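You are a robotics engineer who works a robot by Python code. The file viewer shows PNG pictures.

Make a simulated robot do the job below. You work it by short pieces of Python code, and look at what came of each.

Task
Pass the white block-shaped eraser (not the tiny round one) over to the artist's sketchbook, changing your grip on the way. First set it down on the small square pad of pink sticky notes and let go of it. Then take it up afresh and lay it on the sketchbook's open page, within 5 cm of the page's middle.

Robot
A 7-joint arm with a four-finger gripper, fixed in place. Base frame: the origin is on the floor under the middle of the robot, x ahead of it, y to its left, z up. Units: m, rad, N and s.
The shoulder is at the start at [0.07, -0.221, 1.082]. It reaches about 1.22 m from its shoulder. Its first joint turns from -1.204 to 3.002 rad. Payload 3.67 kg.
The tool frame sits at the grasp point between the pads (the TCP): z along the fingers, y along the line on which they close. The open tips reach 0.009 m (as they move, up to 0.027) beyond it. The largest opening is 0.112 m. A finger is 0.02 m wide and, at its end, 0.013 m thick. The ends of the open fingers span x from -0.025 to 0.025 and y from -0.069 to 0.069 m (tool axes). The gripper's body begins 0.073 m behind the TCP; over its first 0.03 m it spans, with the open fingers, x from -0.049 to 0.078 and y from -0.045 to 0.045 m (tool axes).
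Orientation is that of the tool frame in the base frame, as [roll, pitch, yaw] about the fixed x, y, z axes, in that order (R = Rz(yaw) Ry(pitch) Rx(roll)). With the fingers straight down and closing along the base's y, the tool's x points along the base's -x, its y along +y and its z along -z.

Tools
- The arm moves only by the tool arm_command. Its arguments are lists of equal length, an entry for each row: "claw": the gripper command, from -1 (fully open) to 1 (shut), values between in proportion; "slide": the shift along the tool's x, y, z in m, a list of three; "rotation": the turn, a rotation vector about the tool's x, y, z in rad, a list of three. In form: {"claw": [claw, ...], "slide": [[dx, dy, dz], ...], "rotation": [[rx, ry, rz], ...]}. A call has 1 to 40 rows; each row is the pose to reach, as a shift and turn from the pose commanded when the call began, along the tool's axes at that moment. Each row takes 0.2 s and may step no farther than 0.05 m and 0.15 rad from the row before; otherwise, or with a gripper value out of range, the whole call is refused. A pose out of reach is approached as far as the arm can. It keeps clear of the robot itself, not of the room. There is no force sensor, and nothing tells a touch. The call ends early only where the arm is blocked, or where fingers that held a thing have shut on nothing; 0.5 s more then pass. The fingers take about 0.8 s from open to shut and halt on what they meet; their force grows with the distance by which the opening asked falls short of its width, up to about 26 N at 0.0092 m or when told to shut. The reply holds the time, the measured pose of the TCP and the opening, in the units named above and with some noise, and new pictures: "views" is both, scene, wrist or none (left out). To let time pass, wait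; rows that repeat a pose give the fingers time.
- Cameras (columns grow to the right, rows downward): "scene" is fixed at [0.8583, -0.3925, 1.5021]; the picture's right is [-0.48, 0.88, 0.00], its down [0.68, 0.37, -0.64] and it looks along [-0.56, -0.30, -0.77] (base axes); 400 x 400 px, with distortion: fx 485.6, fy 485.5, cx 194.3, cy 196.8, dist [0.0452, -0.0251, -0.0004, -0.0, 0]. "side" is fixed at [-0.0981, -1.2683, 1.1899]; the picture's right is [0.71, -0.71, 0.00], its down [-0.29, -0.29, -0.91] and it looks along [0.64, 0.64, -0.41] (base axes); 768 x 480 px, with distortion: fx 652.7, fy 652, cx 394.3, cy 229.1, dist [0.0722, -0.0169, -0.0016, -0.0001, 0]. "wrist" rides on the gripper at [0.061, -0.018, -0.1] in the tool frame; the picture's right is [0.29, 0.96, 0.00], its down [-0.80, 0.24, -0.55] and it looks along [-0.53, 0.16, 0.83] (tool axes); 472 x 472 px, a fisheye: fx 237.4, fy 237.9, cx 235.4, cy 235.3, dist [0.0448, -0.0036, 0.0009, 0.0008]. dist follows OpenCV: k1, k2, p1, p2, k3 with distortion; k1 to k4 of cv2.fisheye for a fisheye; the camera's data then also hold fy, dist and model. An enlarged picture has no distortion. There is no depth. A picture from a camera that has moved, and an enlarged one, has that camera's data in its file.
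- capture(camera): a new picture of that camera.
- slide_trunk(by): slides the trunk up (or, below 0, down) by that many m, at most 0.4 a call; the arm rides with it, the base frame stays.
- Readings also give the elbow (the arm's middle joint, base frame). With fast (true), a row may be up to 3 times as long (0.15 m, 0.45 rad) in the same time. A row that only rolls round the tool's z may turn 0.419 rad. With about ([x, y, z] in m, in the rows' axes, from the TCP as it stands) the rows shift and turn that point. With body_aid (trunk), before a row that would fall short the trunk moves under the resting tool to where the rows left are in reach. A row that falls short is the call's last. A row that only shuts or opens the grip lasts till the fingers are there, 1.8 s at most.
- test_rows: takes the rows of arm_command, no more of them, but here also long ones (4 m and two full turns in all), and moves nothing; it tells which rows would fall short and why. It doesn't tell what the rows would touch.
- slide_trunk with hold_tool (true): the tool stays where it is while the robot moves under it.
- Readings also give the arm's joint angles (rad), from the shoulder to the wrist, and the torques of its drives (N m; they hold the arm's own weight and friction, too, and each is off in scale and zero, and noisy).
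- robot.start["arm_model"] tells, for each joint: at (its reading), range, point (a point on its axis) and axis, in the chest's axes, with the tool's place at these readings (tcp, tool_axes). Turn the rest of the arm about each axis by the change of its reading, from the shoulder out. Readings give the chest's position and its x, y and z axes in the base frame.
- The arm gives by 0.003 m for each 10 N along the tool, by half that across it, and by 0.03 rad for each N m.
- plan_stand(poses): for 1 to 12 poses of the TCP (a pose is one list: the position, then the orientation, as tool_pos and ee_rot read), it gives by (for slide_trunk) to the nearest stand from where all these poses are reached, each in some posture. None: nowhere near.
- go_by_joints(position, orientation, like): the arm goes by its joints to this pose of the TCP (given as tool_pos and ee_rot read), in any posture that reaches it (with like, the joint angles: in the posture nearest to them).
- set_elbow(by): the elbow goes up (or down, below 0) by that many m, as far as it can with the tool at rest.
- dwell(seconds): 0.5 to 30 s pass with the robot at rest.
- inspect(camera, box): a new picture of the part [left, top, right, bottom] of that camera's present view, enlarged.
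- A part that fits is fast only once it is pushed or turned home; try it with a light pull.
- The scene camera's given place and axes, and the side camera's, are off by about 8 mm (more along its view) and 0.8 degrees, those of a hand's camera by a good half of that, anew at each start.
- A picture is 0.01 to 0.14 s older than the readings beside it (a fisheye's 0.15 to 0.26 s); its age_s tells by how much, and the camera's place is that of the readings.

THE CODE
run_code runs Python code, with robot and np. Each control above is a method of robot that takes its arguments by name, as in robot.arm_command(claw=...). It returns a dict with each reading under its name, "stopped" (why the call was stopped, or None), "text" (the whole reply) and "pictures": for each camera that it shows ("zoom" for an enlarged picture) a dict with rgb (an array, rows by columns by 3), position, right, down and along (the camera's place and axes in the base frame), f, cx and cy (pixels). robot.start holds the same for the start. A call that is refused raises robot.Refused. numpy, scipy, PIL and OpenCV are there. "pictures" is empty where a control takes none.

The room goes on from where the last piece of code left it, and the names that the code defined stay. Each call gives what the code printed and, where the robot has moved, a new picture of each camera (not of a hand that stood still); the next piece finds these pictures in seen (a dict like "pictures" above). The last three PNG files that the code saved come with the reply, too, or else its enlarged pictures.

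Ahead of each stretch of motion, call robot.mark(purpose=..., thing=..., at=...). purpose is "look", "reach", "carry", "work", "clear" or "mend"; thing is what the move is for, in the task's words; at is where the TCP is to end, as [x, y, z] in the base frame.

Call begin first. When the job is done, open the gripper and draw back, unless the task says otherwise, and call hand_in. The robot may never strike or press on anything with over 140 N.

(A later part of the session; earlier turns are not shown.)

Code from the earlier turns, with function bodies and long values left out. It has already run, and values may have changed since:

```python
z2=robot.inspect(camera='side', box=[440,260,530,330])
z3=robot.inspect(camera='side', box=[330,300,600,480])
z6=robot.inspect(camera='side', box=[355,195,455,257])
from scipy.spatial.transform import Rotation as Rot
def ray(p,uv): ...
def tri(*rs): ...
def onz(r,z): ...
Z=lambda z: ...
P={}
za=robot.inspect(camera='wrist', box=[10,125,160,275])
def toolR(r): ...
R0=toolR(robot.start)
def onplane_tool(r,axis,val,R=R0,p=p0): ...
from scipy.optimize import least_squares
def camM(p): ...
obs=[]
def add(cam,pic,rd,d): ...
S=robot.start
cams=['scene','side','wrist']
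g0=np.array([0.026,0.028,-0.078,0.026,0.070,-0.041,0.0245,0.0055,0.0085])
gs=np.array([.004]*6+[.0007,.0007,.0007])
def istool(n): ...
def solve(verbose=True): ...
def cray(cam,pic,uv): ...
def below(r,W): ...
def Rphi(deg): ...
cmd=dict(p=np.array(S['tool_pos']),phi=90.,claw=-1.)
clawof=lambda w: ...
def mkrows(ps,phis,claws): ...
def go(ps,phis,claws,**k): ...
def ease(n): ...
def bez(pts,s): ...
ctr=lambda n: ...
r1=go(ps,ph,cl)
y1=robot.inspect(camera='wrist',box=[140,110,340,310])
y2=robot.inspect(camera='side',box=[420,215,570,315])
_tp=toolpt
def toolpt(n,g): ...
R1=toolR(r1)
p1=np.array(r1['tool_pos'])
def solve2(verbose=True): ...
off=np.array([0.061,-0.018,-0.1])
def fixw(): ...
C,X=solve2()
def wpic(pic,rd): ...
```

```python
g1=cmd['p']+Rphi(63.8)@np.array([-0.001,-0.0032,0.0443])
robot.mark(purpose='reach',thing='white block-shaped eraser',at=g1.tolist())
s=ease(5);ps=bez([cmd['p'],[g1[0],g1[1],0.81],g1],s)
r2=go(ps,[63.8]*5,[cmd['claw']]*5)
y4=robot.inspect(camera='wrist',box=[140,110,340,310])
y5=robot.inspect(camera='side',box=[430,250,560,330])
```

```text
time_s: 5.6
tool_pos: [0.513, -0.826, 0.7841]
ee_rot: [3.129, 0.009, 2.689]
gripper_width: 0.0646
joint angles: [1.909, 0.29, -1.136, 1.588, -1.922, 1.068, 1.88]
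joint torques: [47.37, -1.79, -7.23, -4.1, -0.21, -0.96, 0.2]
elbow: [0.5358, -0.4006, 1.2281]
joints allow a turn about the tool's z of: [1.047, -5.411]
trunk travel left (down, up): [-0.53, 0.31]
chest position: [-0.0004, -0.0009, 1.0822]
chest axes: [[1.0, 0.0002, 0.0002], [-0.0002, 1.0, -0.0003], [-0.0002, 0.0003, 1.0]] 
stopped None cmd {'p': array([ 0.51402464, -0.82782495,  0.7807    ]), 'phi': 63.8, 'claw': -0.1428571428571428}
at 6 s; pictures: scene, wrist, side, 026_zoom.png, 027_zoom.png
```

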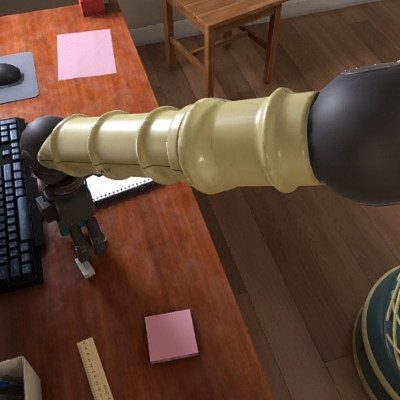

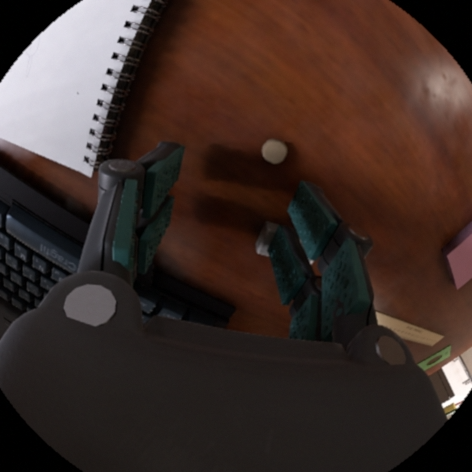

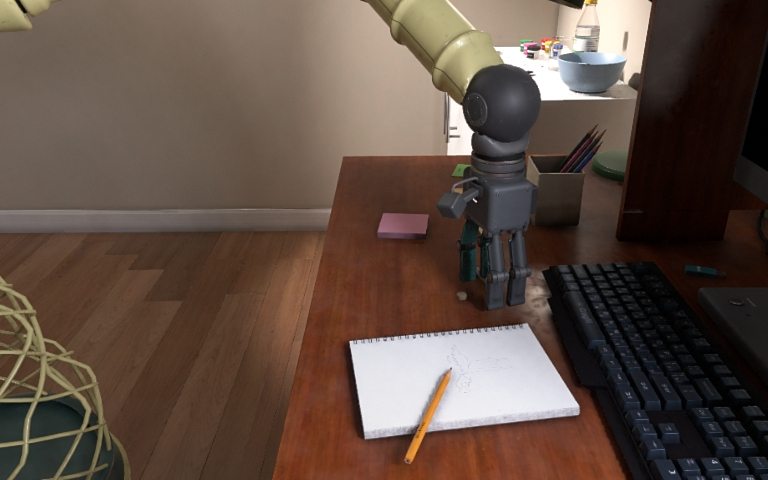

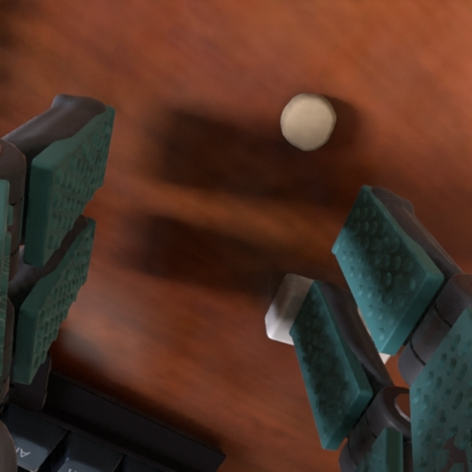

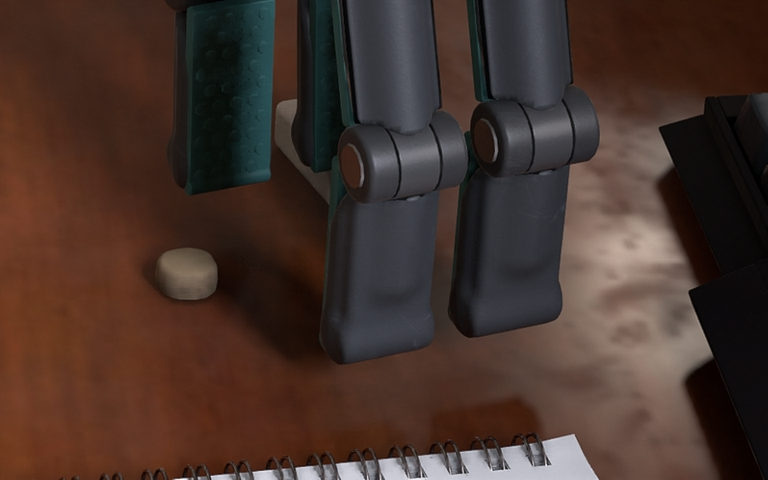

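```python
y6=robot.inspect(camera='scene',box=[55,225,125,295])
W4=wpic(Z(y4),r2)
for uv in((277,289),(265,336),(388,360)): print(onz(cray('wrist',W4,uv),0.7622).round(4))
print(onz(cray('side',Z(y5),(276,103)),0.7622).round(4))
print('round',onz(cray('wrist',W4,(308,123)),0.7576).round(4))
```

```text
[ 0.5322 -0.8115  0.7622]
[ 0.5489 -0.8169  0.7622]
[ 0.5652 -0.7788  0.7622]
[ 0.5527 -0.772   0.7622]
round [ 0.4881 -0.7991  0.7576]
at 6 s; pictures: 029_zoom.png
```

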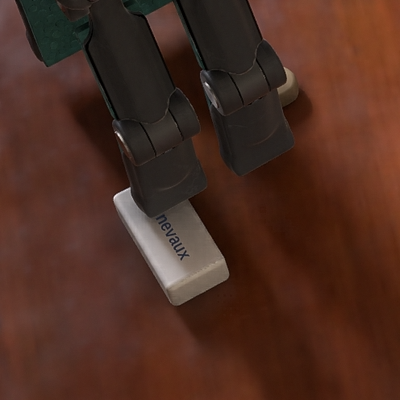

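```python
q={n:onz(cray('scene',Z(y6),uv),0.7622) for n,uv in dict(TL=(112,195),BL=(167,290),BR=(225,259)).items()}
print(q);e2=(q['TL']+q['BR'])/2;a2=np.degrees(np.arctan2(*(q['BL']-q['TL'])[1::-1]));print(e2,a2,np.linalg.norm(q['BL']-q['TL']))
assert np.linalg.norm(e2[:2]-[0.55,-0.796])<0.008 and abs(a2-64)<10
h=np.array([e2[0],e2[1],0.812])
robot.mark(purpose='mend',thing='white block-shaped eraser',at=h.tolist())
p=cmd['p'];s=ease(7)
ps=bez([p,p+[0,0,0.03],p+[0,0,0.04],h+[0,0,0.008],h],s);print(ps.round(4))
r3=go(ps,63.8+(a2-63.8)*s,[cmd['claw']]*7)
y7=robot.inspect(camera='wrist',box=[140,110,340,310])
y8=robot.inspect(camera='side',box=[430,235,560,315])
```

```text
{'TL': array([ 0.55091705, -0.81643692,  0.7622    ]), 'BL': array([ 0.57086151, -0.78035953,  0.7622    ]), 'BR': array([ 0.55350658, -0.77099557,  0.7622    ])}
[ 0.55221181 -0.79371624  0.7622    ] 61.06511277559948 0.04122329060066377
[[ 0.514  -0.8278  0.785 ]
 [ 0.5145 -0.8274  0.7962]
 [ 0.5192 -0.8232  0.8099]
 [ 0.5304 -0.8132  0.8164]
 [ 0.5418 -0.803   0.8171]
 [ 0.55   -0.7957  0.8149]
 [ 0.5522 -0.7937  0.812 ]]
time_s: 7.6
tool_pos: [0.5519, -0.7925, 0.8115]
ee_rot: [-3.141, -0.001, 2.639]
gripper_width: 0.0633
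joint angles: [1.918, 0.199, -1.152, 1.602, -1.937, 1.1, 2.005]
joint torques: [57.28, -5.15, -10.65, -5.14, 0.14, 0.06, 0.21]
elbow: [0.5492, -0.3556, 1.2372]
joints allow a turn about the tool's z of: [1.047, -5.585]
trunk travel left (down, up): [-0.53, 0.31]
chest position: [0.0004, -0.0009, 1.082]
chest axes: [[1.0, 0.0001, -0.0002], [-0.0001, 1.0, 0.0007], [0.0002, -0.0007, 1.0]] 
stopped None cmd {'p': array([ 0.55221181, -0.79371624,  0.812     ]), 'phi': 61.06511277559948, 'claw': -0.1428571428571428}
at 8 s; pictures: scene, wrist, side, 031_zoom.png, 032_zoom.png
```

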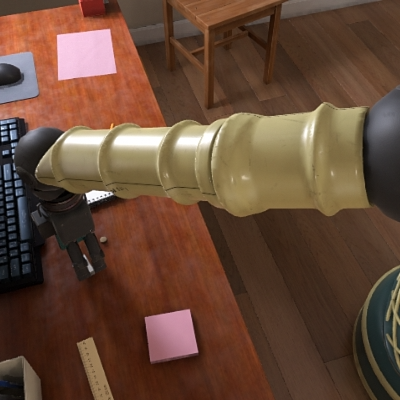

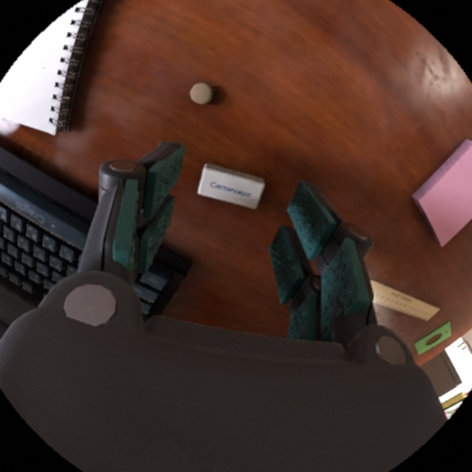

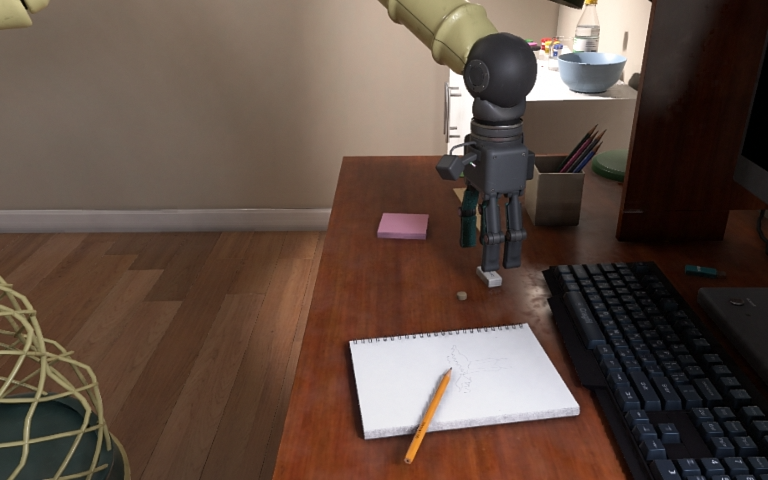

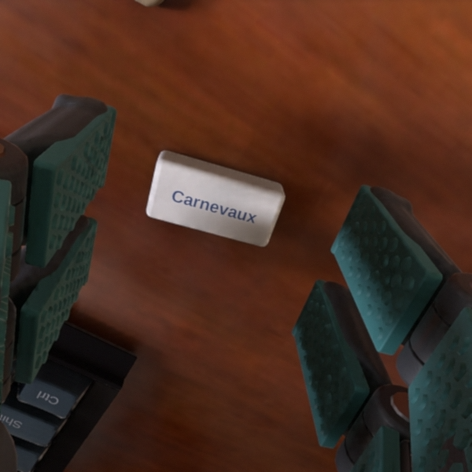

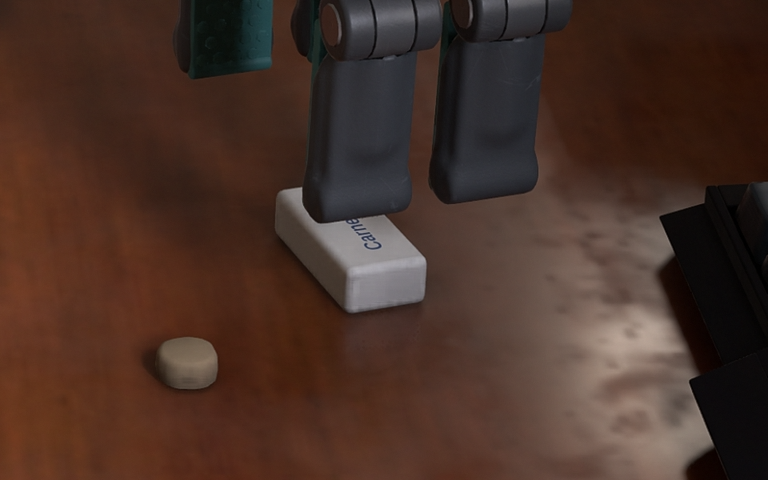

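```python
def intool(rd,W): return toolR(rd).T@(W-np.array(rd['tool_pos']))
W7=wpic(Z(y7),r3)
qq={n:onz(cray('wrist',W7,uv),0.7622) for n,uv in dict(TR=(158,158),TL=(146,215),BL=(267,249),BR=(286,196)).items()}
for n,v in qq.items(): print(n,v.round(4),intool(r3,v).round(4))
print(intool(r3,np.mean(list(qq.values()),0)))
print(tri(cray('wrist',W7,(158,158)),cray('side',Z(y8),(347,270))),tri(cray('wrist',W7,(146,215)),cray('side',Z(y8),(427,258))))
```

```text
TR [ 0.5348 -0.8075  0.7622] [ 0.0077 -0.0214  0.0493]
TL [ 0.5518 -0.8165  0.7622] [-0.0115 -0.021   0.0493]
BL [ 0.572  -0.78    0.7622] [-0.0116  0.0207  0.0493]
BR [ 0.5547 -0.7711  0.7622] [0.0078 0.0201 0.0493]
[-0.0019075  -0.00039969  0.04929836]
(array([ 0.53432907, -0.80711685,  0.76246965]), [np.float64(0.0004693611934117125), np.float64(0.00046936119341159263)]) (array([ 0.55157305, -0.81625218,  0.76213618]), [np.float64(0.000340784445437811), np.float64(0.0003407844454377866)])
at 8 s; pictures: none, as the robot has not moved
```

```python
g1=cmd['p']+Rphi(cmd['phi'])@np.array([-0.0016,-0.0004,0]);g1[2]=0.7807
robot.mark(purpose='reach',thing='white block-shaped eraser',at=g1.tolist())
s=ease(4);ps=bez([cmd['p'],[g1[0],g1[1],0.80],g1],s)
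r4=go(ps,[cmd['phi']]*4,[cmd['claw']]*4)
y9=robot.inspect(camera='wrist',box=[140,110,340,310])
y10=robot.inspect(camera='side',box=[430,235,560,315])
```

```text
time_s: 9.6
tool_pos: [0.5529, -0.7934, 0.78]
ee_rot: [-3.141, -0.001, 2.639]
gripper_width: 0.0633
joint angles: [1.883, 0.215, -1.124, 1.592, -1.909, 1.075, 1.995]
joint torques: [56.03, -3.78, -10.98, -6.04, 0.13, -0.2, 0.34]
elbow: [0.5518, -0.3623, 1.2214]
joints allow a turn about the tool's z of: [1.047, -5.585]
trunk travel left (down, up): [-0.53, 0.31]
chest position: [0.0004, -0.001, 1.082]
chest axes: [[1.0, 0.0, -0.0003], [0.0, 1.0, 0.0008], [0.0003, -0.0008, 1.0]] 
stopped None cmd {'p': array([ 0.55341856, -0.79484042,  0.7807    ]), 'phi': 61.06511277559948, 'claw': -0.1428571428571428}
at 10 s; pictures: scene, wrist, side, 035_zoom.png, 036_zoom.png
```

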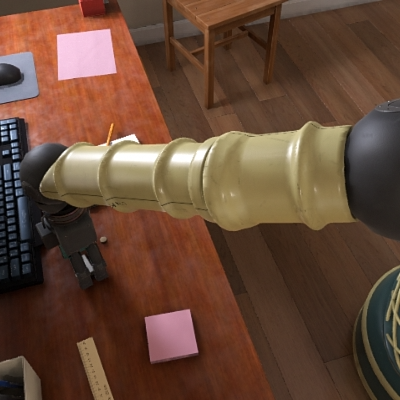

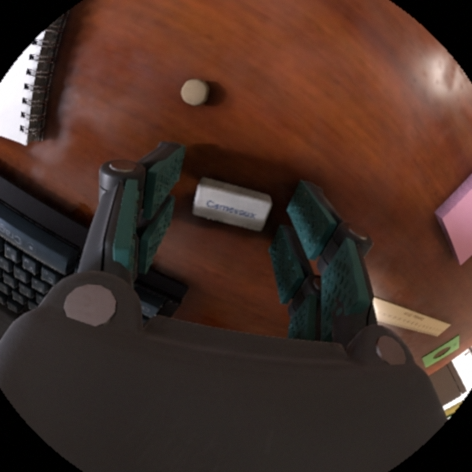

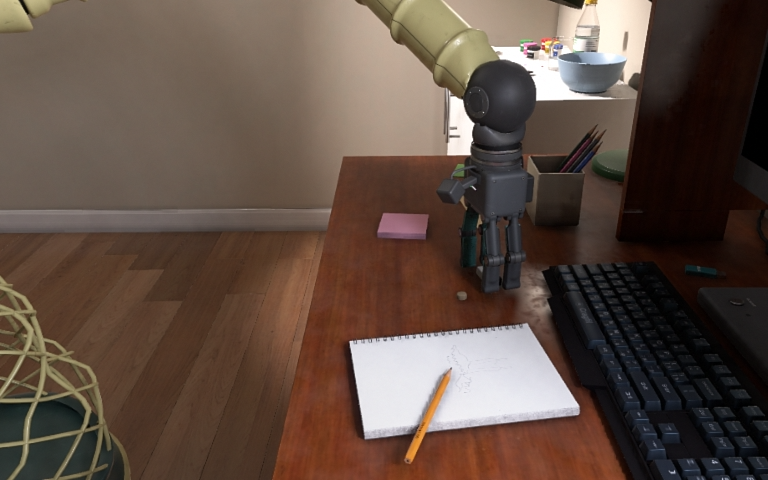

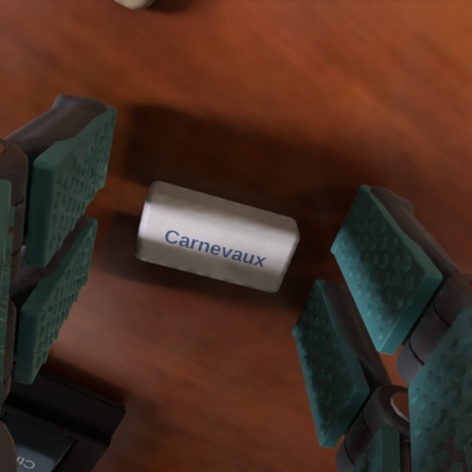

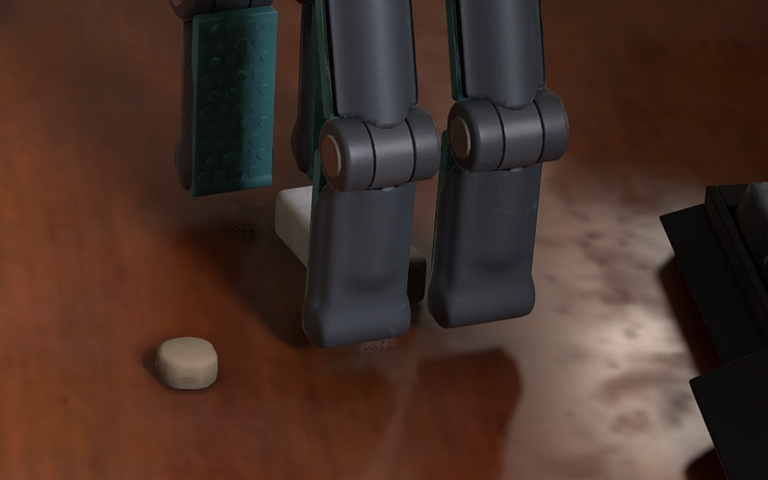

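```python
robot.mark(purpose='reach',thing='white block-shaped eraser',at=cmd['p'].tolist())
r5=go([cmd['p']],[cmd['phi']],[clawof(0.033)])
y11=robot.inspect(camera='wrist',box=[140,110,340,310])
y12=robot.inspect(camera='side',box=[430,235,560,315])
```

```text
time_s: 10.1
tool_pos: [0.5527, -0.7931, 0.7802]
ee_rot: [-3.141, -0.001, 2.639]
gripper_width: 0.042
joint angles: [1.883, 0.215, -1.124, 1.592, -1.909, 1.075, 1.995]
joint torques: [56.52, -5.58, -11.59, -4.8, -0.01, -0.16, 0.36]
elbow: [0.5518, -0.3623, 1.2214]
joints allow a turn about the tool's z of: [1.047, -5.585]
trunk travel left (down, up): [-0.53, 0.31]
chest position: [0.0004, -0.001, 1.082]
chest axes: [[1.0, 0.0, -0.0003], [0.0, 1.0, 0.0007], [0.0003, -0.0007, 1.0]] 
stopped None cmd {'p': array([ 0.55341856, -0.79484042,  0.7807    ]), 'phi': 61.06511277559948, 'claw': 0.4107142857142857}
at 10 s; pictures: scene, wrist, side, 039_zoom.png, 040_zoom.png
```

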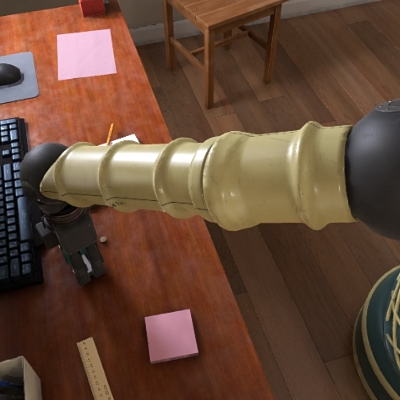

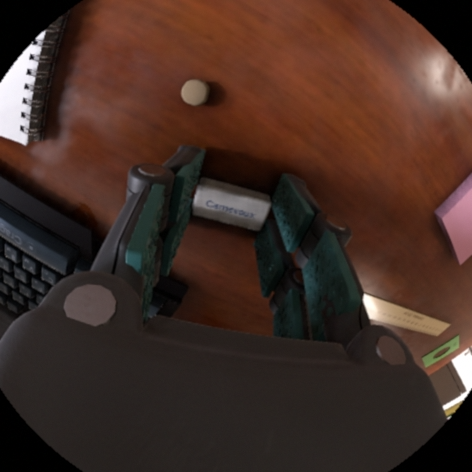

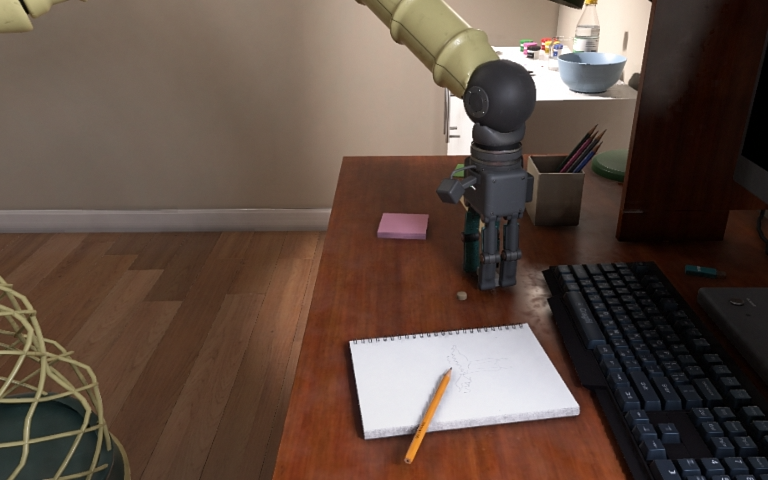

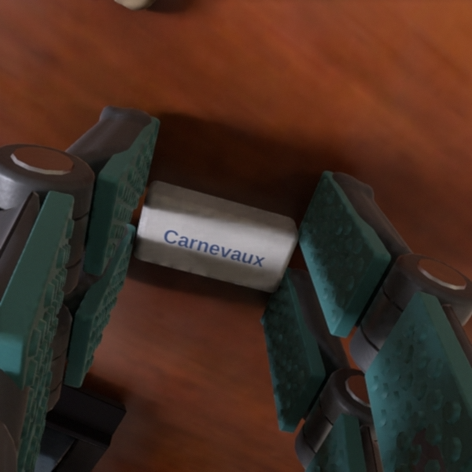

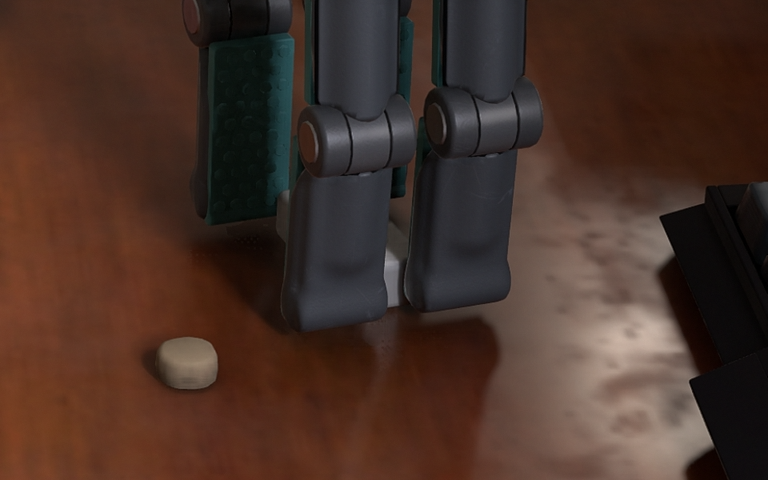

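```python
pc=ctr('pad');h=np.array([pc[0],pc[1]-0.0005,0.803])
robot.mark(purpose='carry',thing='white block-shaped eraser',at=[float(h[0]),float(h[1]),0.7904])
p=cmd['p'];s=ease(12)
ps=bez([p,p+[0,0,0.085],h+[0,0,0.07],h],s)
print(robot.test_rows(**mkrows(ps,[cmd['phi']]*12,[cmd['claw']]*12))['text'])
r6=go(ps,[cmd['phi']]*12,[cmd['claw']]*12)
y13=robot.inspect(camera='wrist',box=[140,110,340,310])
y14=robot.inspect(camera='side',box=[340,175,470,255])
```

```text
every row is in reach
time_s: 13.1
tool_pos: [0.5929, -0.5904, 0.8044]
ee_rot: [-3.141, -0.001, 2.639]
gripper_width: 0.042
joint angles: [1.962, -0.154, -1.049, 1.897, -1.836, 1.037, 2.077]
joint torques: [57.36, 0.73, -11.39, -5.18, 0.35, -0.28, 0.28]
elbow: [0.5581, -0.1724, 1.2612]
joints allow a turn about the tool's z of: [0.873, -5.76]
trunk travel left (down, up): [-0.53, 0.31]
chest position: [-0.0001, -0.0006, 1.0823]
chest axes: [[1.0, 0.0001, -0.0002], [-0.0001, 1.0, 0.0004], [0.0002, -0.0004, 1.0]] 
stopped None cmd {'p': array([ 0.5934389 , -0.59288565,  0.803     ]), 'phi': 61.06511277559948, 'claw': 0.4107142857142857}
at 13 s; pictures: scene, wrist, side, 044_zoom.png, 045_zoom.png
```

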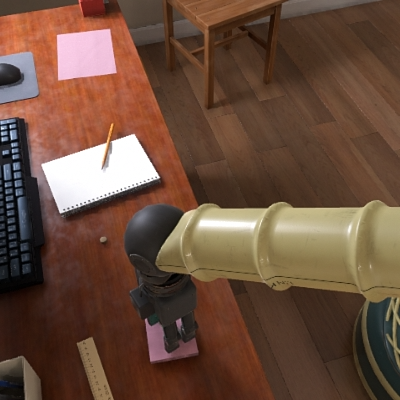

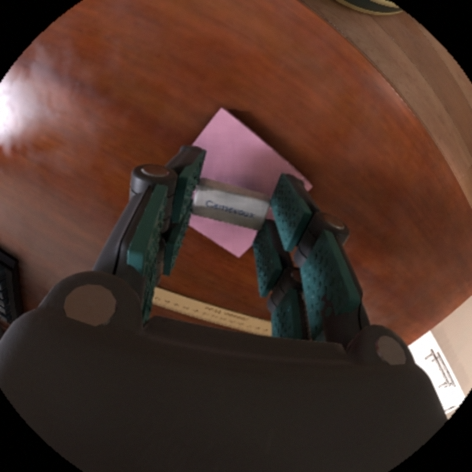

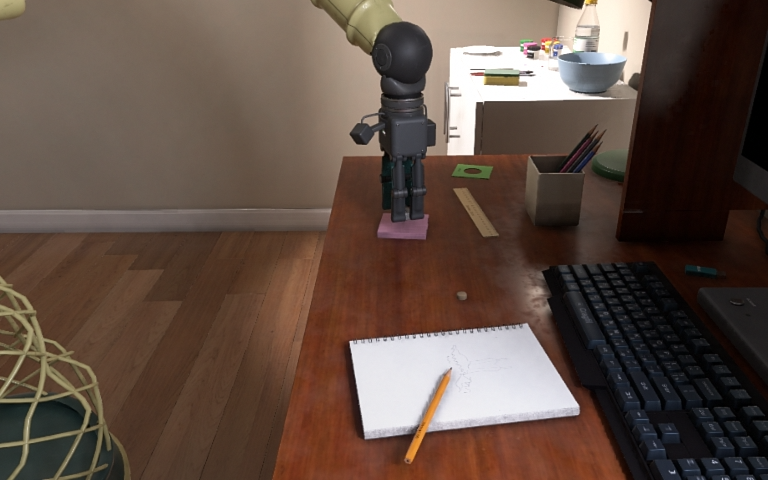

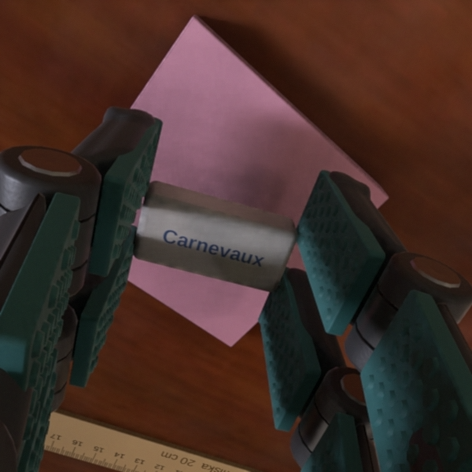

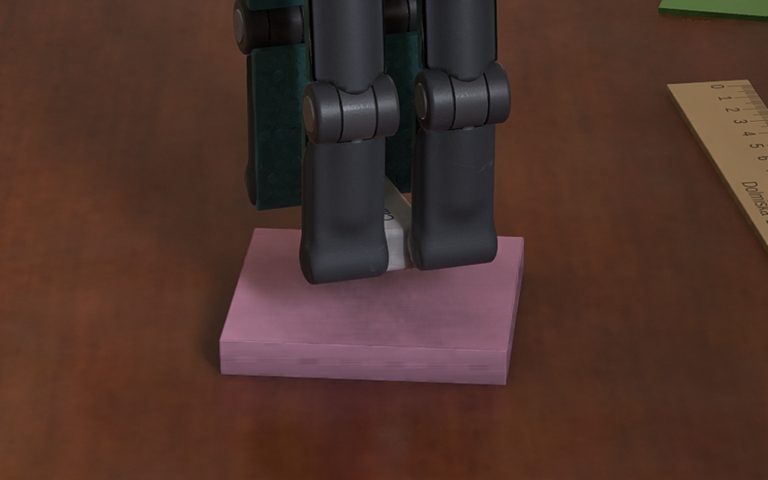

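```python
W=wpic(Z(y13),r6)
L=[]
for a,b in(((191,19),(220,341)),((388,199),(255,228)),((232,347),(524,238))):
    Q,er=tri(cray('wrist',W,a),cray('side',Z(y14),b));L.append(Q);print(Q.round(4),intool(r6,Q).round(4),np.round(er,4))
print(np.linalg.norm(L[0]-L[1]),np.linalg.norm(L[1]-L[2]),np.linalg.norm(L[0]-L[2])/2**.5)
Q,er=tri(cray('wrist',W,(322,171)),cray('side',Z(y14),(258,210)));print('tip',Q.round(4),intool(r6,Q).round(4),er)
Q,er=tri(cray('wrist',wpic(Z(y11),r5),(326,171)),cray('side',Z(y12),(208,225)));print('tip at grasp',Q.round(4),intool(r5,Q).round(4),er)
for y,r in((y7,r3),(y9,r4),(y11,r5),(y13,r6)): print(Z(y)['position']-toolR(r)@off,r['tool_pos'])
```

```text
[ 0.5418 -0.586   0.7598] [ 0.0469 -0.0207  0.0446] [0.0006 0.0006]
[ 0.6008 -0.5384  0.7599] [0.0181 0.0494 0.0445] [0.0004 0.0004]
[ 0.6484 -0.5969  0.7594] [-0.0518  0.0211  0.0449] [0.0003 0.0003]
0.07581857403074771 0.07544903391135752 0.0758119742270686
tip [ 0.5815 -0.5597  0.7775] [0.0247 0.0214 0.0269] [np.float64(0.00039385139793324015), np.float64(0.00039385139793294134)]
tip at grasp [ 0.5416 -0.7614  0.7539] [0.025  0.0224 0.0263] [np.float64(0.00029358443689150523), np.float64(0.0002935844368913702)]
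[ 0.5517109  -0.79221334  0.8096284 ] [0.5519, -0.7925, 0.8115]
[ 0.5524109  -0.79471334  0.7787284 ] [0.5529, -0.7934, 0.78]
[ 0.5522109  -0.79451334  0.7789284 ] [0.5527, -0.7931, 0.7802]
[ 0.5923109  -0.59191334  0.8038284 ] [0.5929, -0.5904, 0.8044]
at 13 s; pictures: none, as the robot has not moved
```

```python
g2=cmd['p']+[0.0008,-0.0005,-0.0146]
robot.mark(purpose='carry',thing='white block-shaped eraser',at=g2.tolist())
s=np.array([0.45,0.85,1.0]);ps=bez([cmd['p'],g2],s)
r7=go(ps,[cmd['phi']]*3,[cmd['claw']]*3)
assert r7['stopped'] is None and abs(r7['tool_pos'][2]-0.7897)<0.002 and r7['gripper_width']>0.039
robot.mark(purpose='clear',thing='white block-shaped eraser',at=g2.tolist())
r8=go([g2],[cmd['phi']],[clawof(0.066)])
y15=robot.inspect(camera='wrist',box=[140,110,340,310])
y16=robot.inspect(camera='side',box=[340,175,470,255])
```

```text
time_s: 13.9
tool_pos: [0.5942, -0.5922, 0.7908]
ee_rot: [3.14, 0.0, 2.641]
gripper_width: 0.042
joint angles: [1.946, -0.145, -1.037, 1.89, -1.819, 1.026, 2.068]
joint torques: [54.79, 0.68, -9.15, -3.78, 0.45, -0.38, 0.28]
elbow: [0.5595, -0.1789, 1.2545]
joints allow a turn about the tool's z of: [0.873, -5.76]
trunk travel left (down, up): [-0.53, 0.31]
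chest position: [-0.0005, -0.0003, 1.0824]
chest axes: [[1.0, 0.0, 0.0002], [0.0, 1.0, 0.0], [-0.0002, 0.0, 1.0]] 
stopped None cmd {'p': array([ 0.5942389 , -0.59338565,  0.7884    ]), 'phi': 61.06511277559948, 'claw': 0.4107142857142857}
time_s: 14.6
tool_pos: [0.5934, -0.5908, 0.7877]
ee_rot: [3.14, 0.0, 2.641]
gripper_width: 0.0649
joint angles: [1.944, -0.143, -1.035, 1.89, -1.817, 1.025, 2.066]
joint torques: [59.47, -1.33, -11.03, -4.71, 0.37, -0.27, 0.35]
elbow: [0.5619, -0.1822, 1.2519]
joints allow a turn about the tool's z of: [0.873, -5.76]
trunk travel left (down, up): [-0.53, 0.31]
chest position: [-0.0002, -0.0004, 1.0822]
chest axes: [[1.0, 0.0, 0.0], [0.0, 1.0, 0.0002], [0.0, -0.0002, 1.0]] 
stopped None cmd {'p': array([ 0.5942389 , -0.59338565,  0.7884    ]), 'phi': 61.06511277559948, 'claw': -0.1785714285714286}
at 15 s; pictures: scene, wrist, side, 049_zoom.png, 050_zoom.png
```

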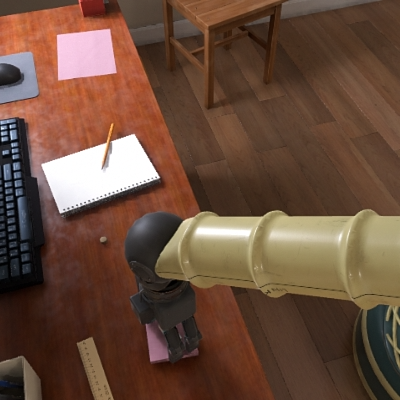

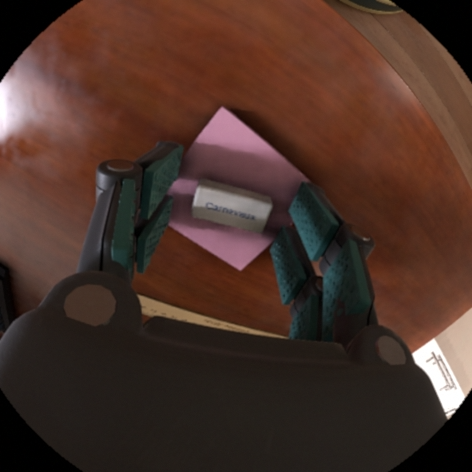

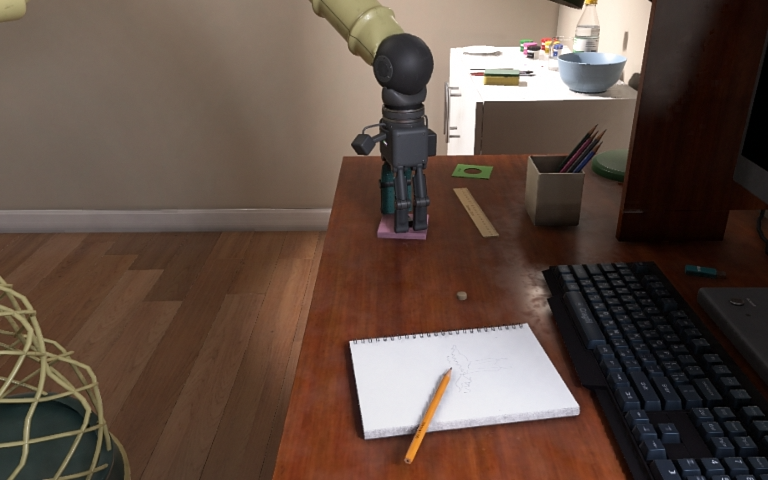

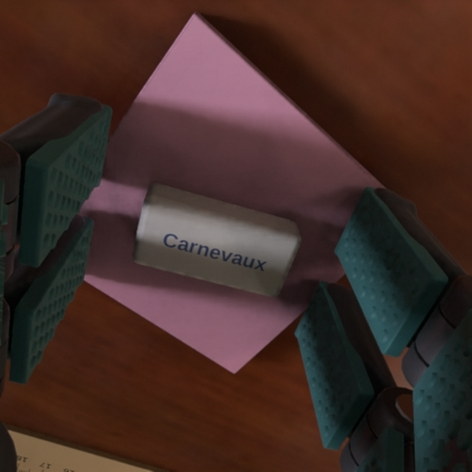

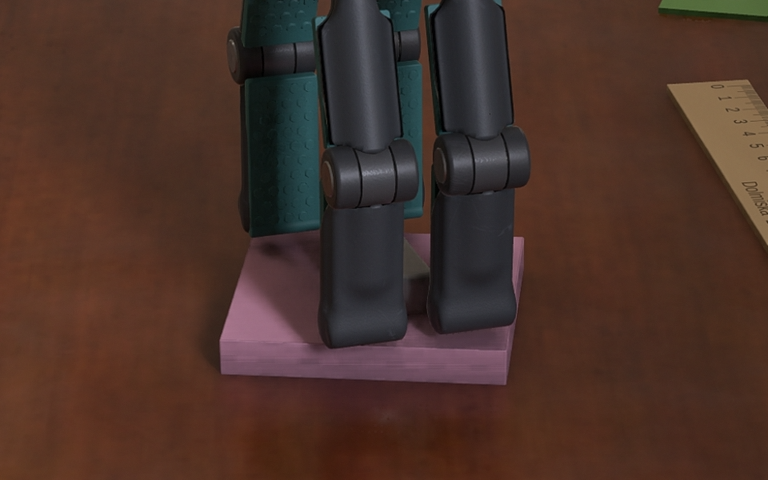

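```python
h=g2+[0,0,0.045]
robot.mark(purpose='clear',thing='white block-shaped eraser',at=h.tolist())
d=np.array([3,6.5,8.5,8.5,8.5,8.5,8.5,8.5,8.5,8.5,8.0,4.5]);ph=cmd['phi']+np.cumsum(d);n=len(d)
t=np.arange(1,n+1)/n;sz=np.array([.1,.28,.46,.61,.73,.82,.89,.94,.97,.99,1,1])
ps=g2+np.outer(sz,h-g2);cl=clawof(0.066-0.014*np.clip((t-0.3)/0.6,0,1))
tt=robot.test_rows(**mkrows(ps,ph,cl))['text'];print(tt);assert 'every row' in tt
r9=go(ps,ph,cl)
y17=robot.inspect(camera='wrist',box=[140,90,340,290])
y18=robot.inspect(camera='side',box=[340,175,470,255])
```

```text
every row is in reach
time_s: 17.5
tool_pos: [0.5927, -0.5926, 0.8339]
ee_rot: [-3.141, -0.001, -2.077]
gripper_width: 0.0518
joint angles: [2.152, -0.065, -0.911, 1.902, -2.054, 0.88, 0.618]
joint torques: [55.71, -1.66, -8.31, -4.76, 0.27, -0.19, 0.22]
elbow: [0.519, -0.2177, 1.3481]
joints allow a turn about the tool's z of: [2.443, -4.189]
trunk travel left (down, up): [-0.53, 0.31]
chest position: [0.0001, -0.0004, 1.0819]
chest axes: [[1.0, 0.0, -0.0004], [0.0, 1.0, 0.0002], [0.0004, -0.0002, 1.0]] 
stopped None cmd {'p': array([ 0.5942389 , -0.59338565,  0.8334    ]), 'phi': 151.0651127755995, 'claw': 0.0714285714285714}
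at 17 s; pictures: scene, wrist, side, 054_zoom.png, 055_zoom.png
```

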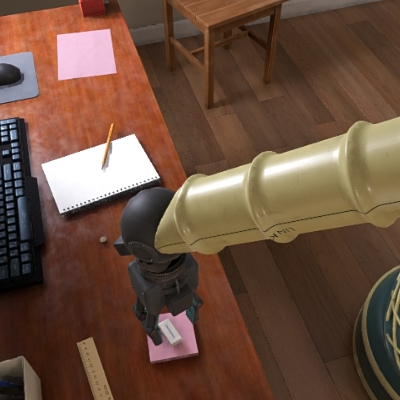

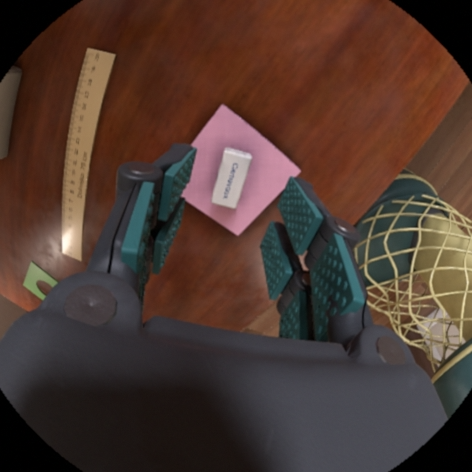

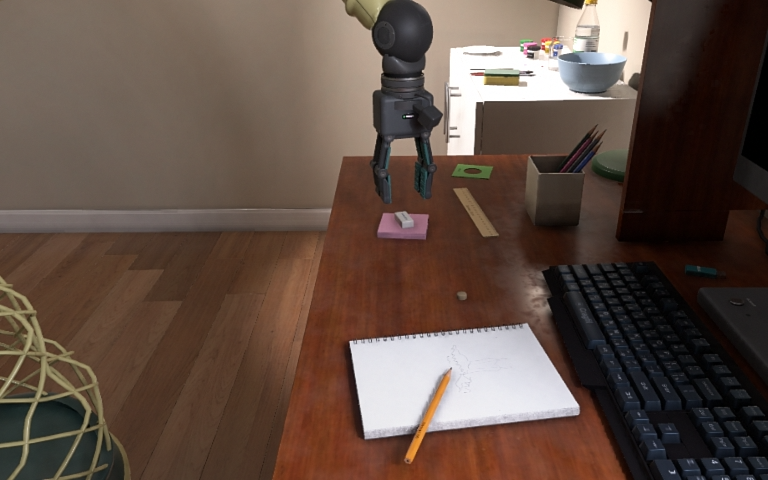

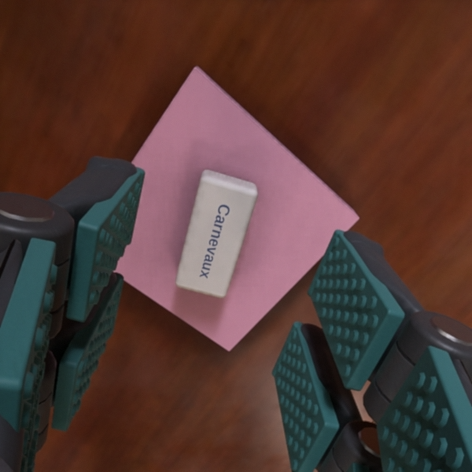

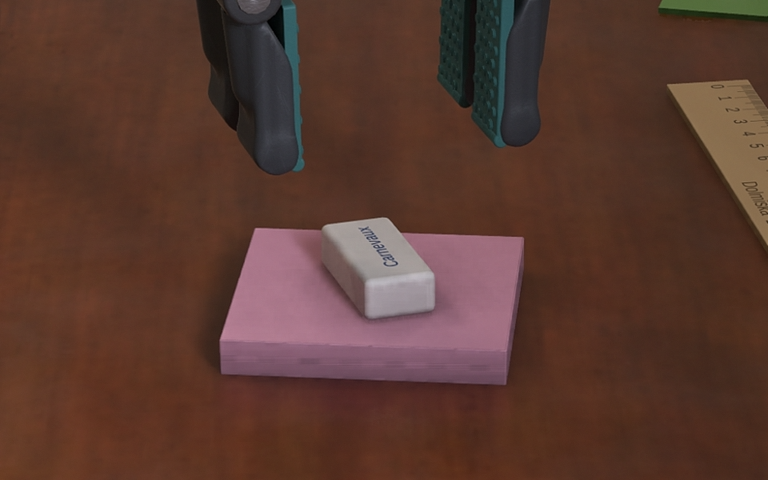

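```python
W=wpic(Z(y17),r9);L=[]
for a,b in(((200,180),(435,273)),((257,194),(365,279)),((224,299),(321,225)),((176,286),(387,217)),((196,68),(509,349)),((360,219),(220,341)),((229,351),(255,228)),((337,231),(304,170)),((144,170),(498,146))):
    Q,er=tri(cray('wrist',W,a),cray('side',Z(y18),b));L.append(Q);print(Q.round(4),intool(r9,Q).round(4),np.round(er,4))
eo=intool(r9,np.mean(L[:4],0));print(eo)
```

```text
[ 0.5946 -0.6133  0.7707] [ 0.0171 -0.0117  0.0633] [0.0001 0.0001]
[ 0.5768 -0.605   0.7721] [0.0185 0.008  0.0619] [0.0004 0.0004]
[ 0.5961 -0.5688  0.7711] [-0.0225  0.0086  0.0628] [0. 0.]
[ 0.6127 -0.5779  0.771 ] [-0.0226 -0.0103  0.0628] [0. 0.]
[ 0.5891 -0.6445  0.7602] [ 0.047  -0.022   0.0738] [0.0003 0.0003]
[ 0.5413 -0.5852  0.7598] [0.0184 0.0485 0.0741] [0.0002 0.0002]
[ 0.6006 -0.5378  0.7598] [-0.0518  0.0197  0.0741] [0.0001 0.0001]
[ 0.5579 -0.601   0.8079] [0.0242 0.0264 0.026 ] [0.0001 0.0001]
[ 0.604  -0.6269  0.8081] [ 0.0245 -0.0265  0.0258] [0.0001 0.0001]
[-0.00239501 -0.00133838  0.06268212]
at 17 s; pictures: none, as the robot has not moved
```

```python
g3=cmd['p']+Rphi(cmd['phi'])@np.array([-0.002,-0.0013,0.0443])
robot.mark(purpose='reach',thing='white block-shaped eraser',at=g3.tolist())
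s=ease(5);ps=bez([cmd['p'],[g3[0],g3[1],0.82],g3],s)
r10=go(ps,[cmd['phi']]*5,[cmd['claw']]*5)
y19=robot.inspect(camera='side',box=[340,175,470,255])
```

```text
time_s: 19.0
tool_pos: [0.594, -0.5904, 0.7885]
ee_rot: [-3.141, 0.0, -2.077]
gripper_width: 0.0513
joint angles: [2.1, -0.037, -0.867, 1.892, -1.997, 0.829, 0.586]
joint torques: [56.37, -1.91, -8.95, -5.87, 0.26, 0.1, 0.31]
elbow: [0.5331, -0.2299, 1.322]
joints allow a turn about the tool's z of: [2.443, -4.189]
trunk travel left (down, up): [-0.53, 0.31]
chest position: [-0.0001, -0.0006, 1.0819]
chest axes: [[1.0, 0.0, -0.0002], [0.0, 1.0, 0.0004], [0.0002, -0.0004, 1.0]] 
stopped None cmd {'p': array([ 0.59634425, -0.59226427,  0.7891    ]), 'phi': 151.0651127755995, 'claw': 0.0714285714285714}
at 19 s; pictures: scene, wrist, side, 058_zoom.png
```

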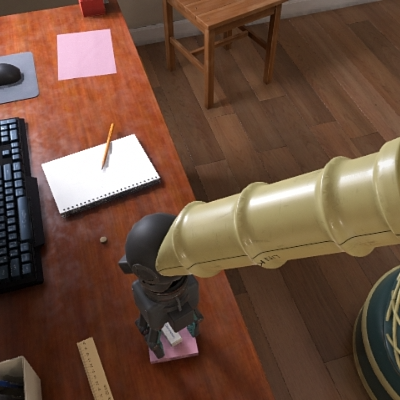

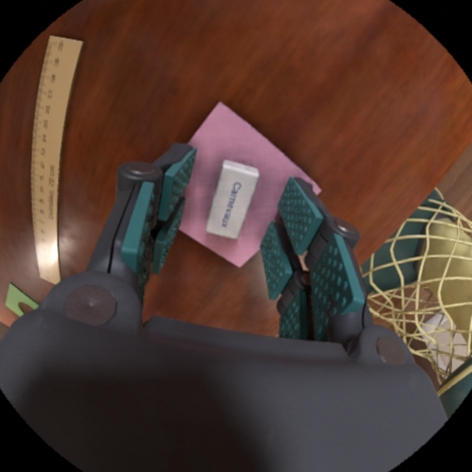

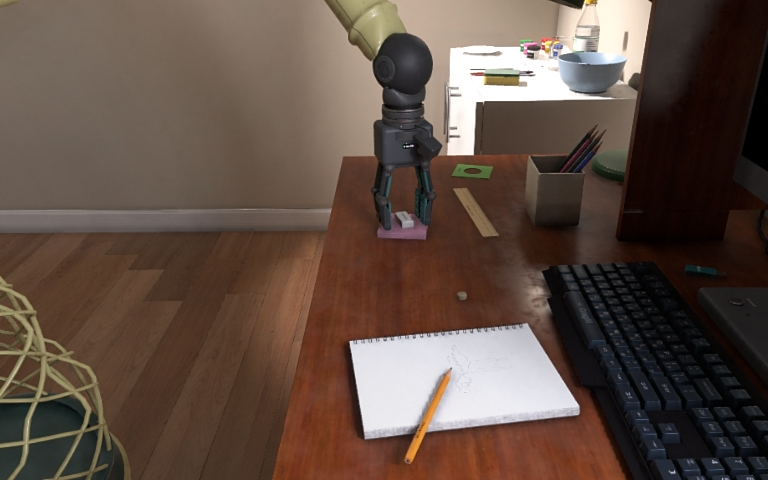

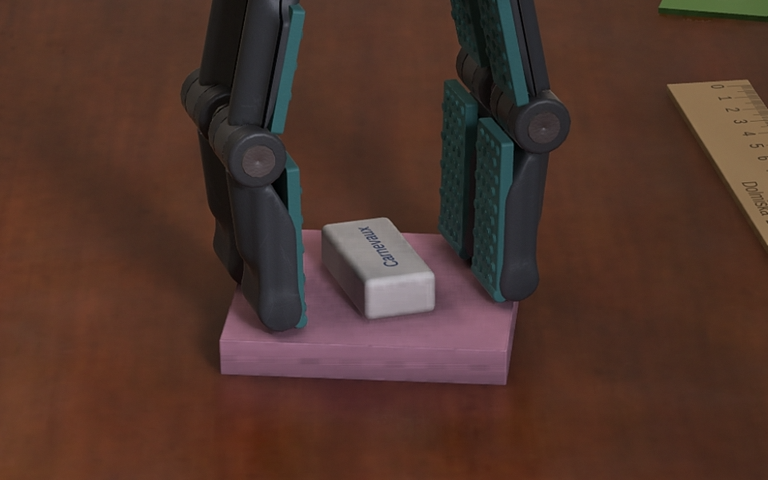

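```python
robot.mark(purpose='reach',thing='white block-shaped eraser',at=g3.tolist())
r11=go([g3],[cmd['phi']],[clawof(0.013)])
y20=robot.inspect(camera='side',box=[340,175,470,255])
assert 0.016<r11['gripper_width']<0.024
bc=ctr('bk');tg=bc+0.031*np.array([np.cos(np.radians(45)),np.sin(np.radians(45)),0]);print(tg)
h=np.array([tg[0]+0.0005,tg[1]-0.0005,0.810])
robot.mark(purpose='carry',thing='white block-shaped eraser',at=[float(h[0]),float(h[1]),0.792])
p=cmd['p'];n=15;s=ease(n)
ps=bez([p,p+[0,0,0.10],h+[0,0,0.085],h],s);ph=cmd['phi']+(135-cmd['phi'])*s
tt=robot.test_rows(**mkrows(ps,ph,[cmd['claw']]*n))['text'];print(tt);assert 'every row' in tt
r12=go(ps,ph,[cmd['claw']]*n)
y21=robot.inspect(camera='wrist',box=[140,70,340,270])
y22=robot.inspect(camera='side',box=[380,290,540,390])
```

```text
time_s: 20.3
tool_pos: [0.5938, -0.5904, 0.7884]
ee_rot: [3.141, 0.0, -2.077]
gripper_width: 0.0205
joint angles: [2.1, -0.037, -0.869, 1.892, -1.997, 0.831, 0.586]
joint torques: [56.98, -2.9, -8.26, -5.72, 0.21, -0.24, 0.33]
elbow: [0.5331, -0.2299, 1.322]
joints allow a turn about the tool's z of: [2.443, -4.189]
trunk travel left (down, up): [-0.53, 0.31]
chest position: [-0.0001, -0.0007, 1.0819]
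chest axes: [[1.0, 0.0, -0.0002], [0.0, 1.0, 0.0005], [0.0002, -0.0005, 1.0]] 
stopped None cmd {'p': array([ 0.59634425, -0.59226427,  0.7891    ]), 'phi': 151.0651127755995, 'claw': 0.7678571428571429}
[ 0.3735371  -0.88019122  0.76320066]
every row is in reach
time_s: 23.8
tool_pos: [0.3742, -0.8806, 0.8085]
ee_rot: [3.138, -0.004, -2.358]
gripper_width: 0.0205
joint angles: [2.126, 0.48, -1.168, 1.667, -2.117, 0.927, 0.504]
joint torques: [40.61, -11.65, -7.75, -5.98, 0.2, -0.38, 0.16]
elbow: [0.4568, -0.4906, 1.3063]
joints allow a turn about the tool's z of: [2.618, -4.014]
trunk travel left (down, up): [-0.53, 0.31]
chest position: [0.0002, -0.001, 1.0825]
chest axes: [[1.0, -0.0002, -0.0005], [0.0002, 1.0, 0.0007], [0.0005, -0.0007, 1.0]] 
stopped None cmd {'p': array([ 0.3740371 , -0.88069122,  0.81      ]), 'phi': 135.0, 'claw': 0.7678571428571429}
at 24 s; pictures: scene, wrist, side, 061_zoom.png, 064_zoom.png, 065_zoom.png
```

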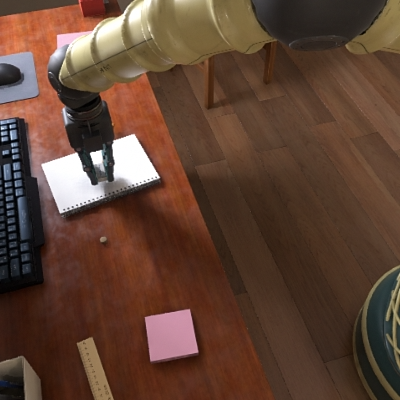

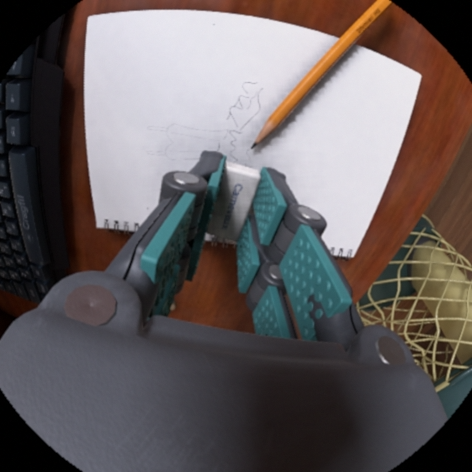

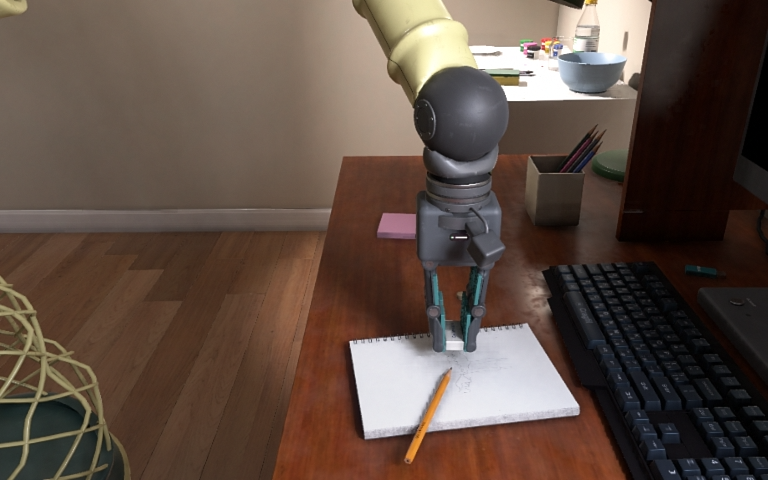

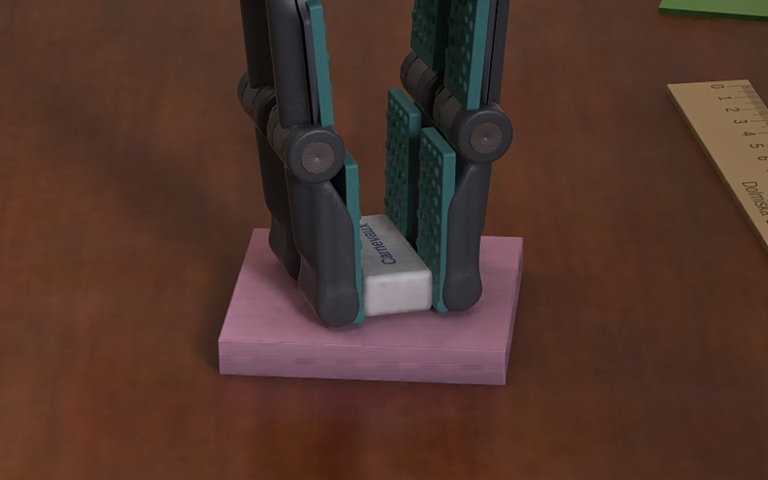

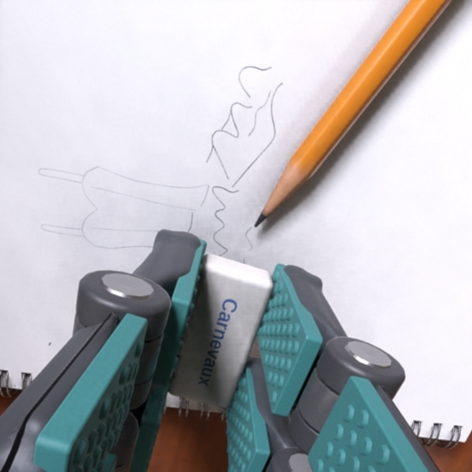

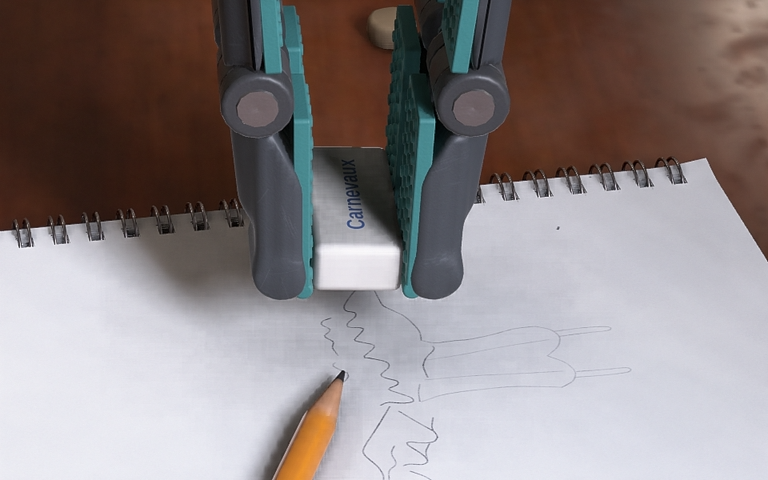

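```python
W=wpic(Z(y21),r12)
for n,a,b in(('ptip',(256,226),(343,371)),('leg1',(38,172),(632,370)),('leg2',(41,227),(611,328)),('dot',(47,344),(558,228)),('erbot1',(208,254),(398,290)),('erbot2',(268,271),(316,290))):
    Q,er=tri(cray('wrist',W,a),cray('side',Z(y22),b));print(n,Q.round(4),intool(r12,Q).round(4),np.round(er,4))
Wf=wpic(seen['wrist'],r12)
cs=[onz(cray('wrist',Wf,uv),0.763) for uv in((88,17),(421,75),(353,259),(97,227))];print(np.round(cs,4),np.mean(cs,0),intool(r12,np.mean(cs,0)))
print(intool(r12,onz(cray('wrist',W,(308,180)),0.767)))
```

```text
ptip [ 0.3508 -0.8982  0.7659] [0.0289 0.0039 0.0427] [0.0005 0.0005]
leg1 [ 0.3996 -0.9406  0.7623] [ 0.0241 -0.0606  0.0461] [0.0005 0.0005]
leg2 [ 0.4087 -0.9283  0.7627] [ 0.0091 -0.0584  0.0456] [0.0006 0.0006]
dot [ 0.4326 -0.8963  0.7631] [-0.0305 -0.0525  0.0451] [0.0011 0.0011]
erbot1 [ 0.3649 -0.9015  0.7818] [ 0.0212 -0.0083  0.0267] [0.0005 0.0005]
erbot2 [ 0.3523 -0.8891  0.7819] [0.0214 0.0093 0.0267] [0.0009 0.0009]
[[ 0.3933 -1.0235  0.763 ]
 [ 0.2254 -0.9001  0.763 ]
 [ 0.3135 -0.7801  0.763 ]
 [ 0.4808 -0.9058  0.763 ]] [ 0.35324054 -0.90236403  0.763     ] [ 0.03002675 -0.00078736  0.04561794]
[0.04518258 0.01314361 0.04172855]
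at 24 s; pictures: none, as the robot has not moved
```

```python
g4=cmd['p']+[0,0,-0.018]
robot.mark(purpose='carry',thing='white block-shaped eraser',at=g4.tolist())
s=np.array([0.3,0.7,0.92,1.0]);ps=bez([cmd['p'],g4],s)
r13=go(ps,[cmd['phi']]*4,[cmd['claw']]*4)
y23=robot.inspect(camera='side',box=[400,315,520,390])
```

```text
time_s: 25.0
tool_pos: [0.3726, -0.8791, 0.7911]
ee_rot: [3.138, -0.002, -2.358]
gripper_width: 0.0205
joint angles: [2.122, 0.499, -1.138, 1.667, -2.119, 0.894, 0.504]
joint torques: [42.81, -14.95, -9.06, -6.21, 0.11, 0.09, 0.17]
elbow: [0.4556, -0.4992, 1.2998]
joints allow a turn about the tool's z of: [2.618, -4.014]
trunk travel left (down, up): [-0.53, 0.31]
chest position: [-0.0004, -0.0008, 1.0812]
chest axes: [[1.0, 0.0, -0.0003], [0.0, 1.0, 0.001], [0.0003, -0.001, 1.0]] 
stopped None cmd {'p': array([ 0.3740371 , -0.88069122,  0.792     ]), 'phi': 135.0, 'claw': 0.7678571428571429}
at 25 s; pictures: scene, wrist, side, 068_zoom.png
```

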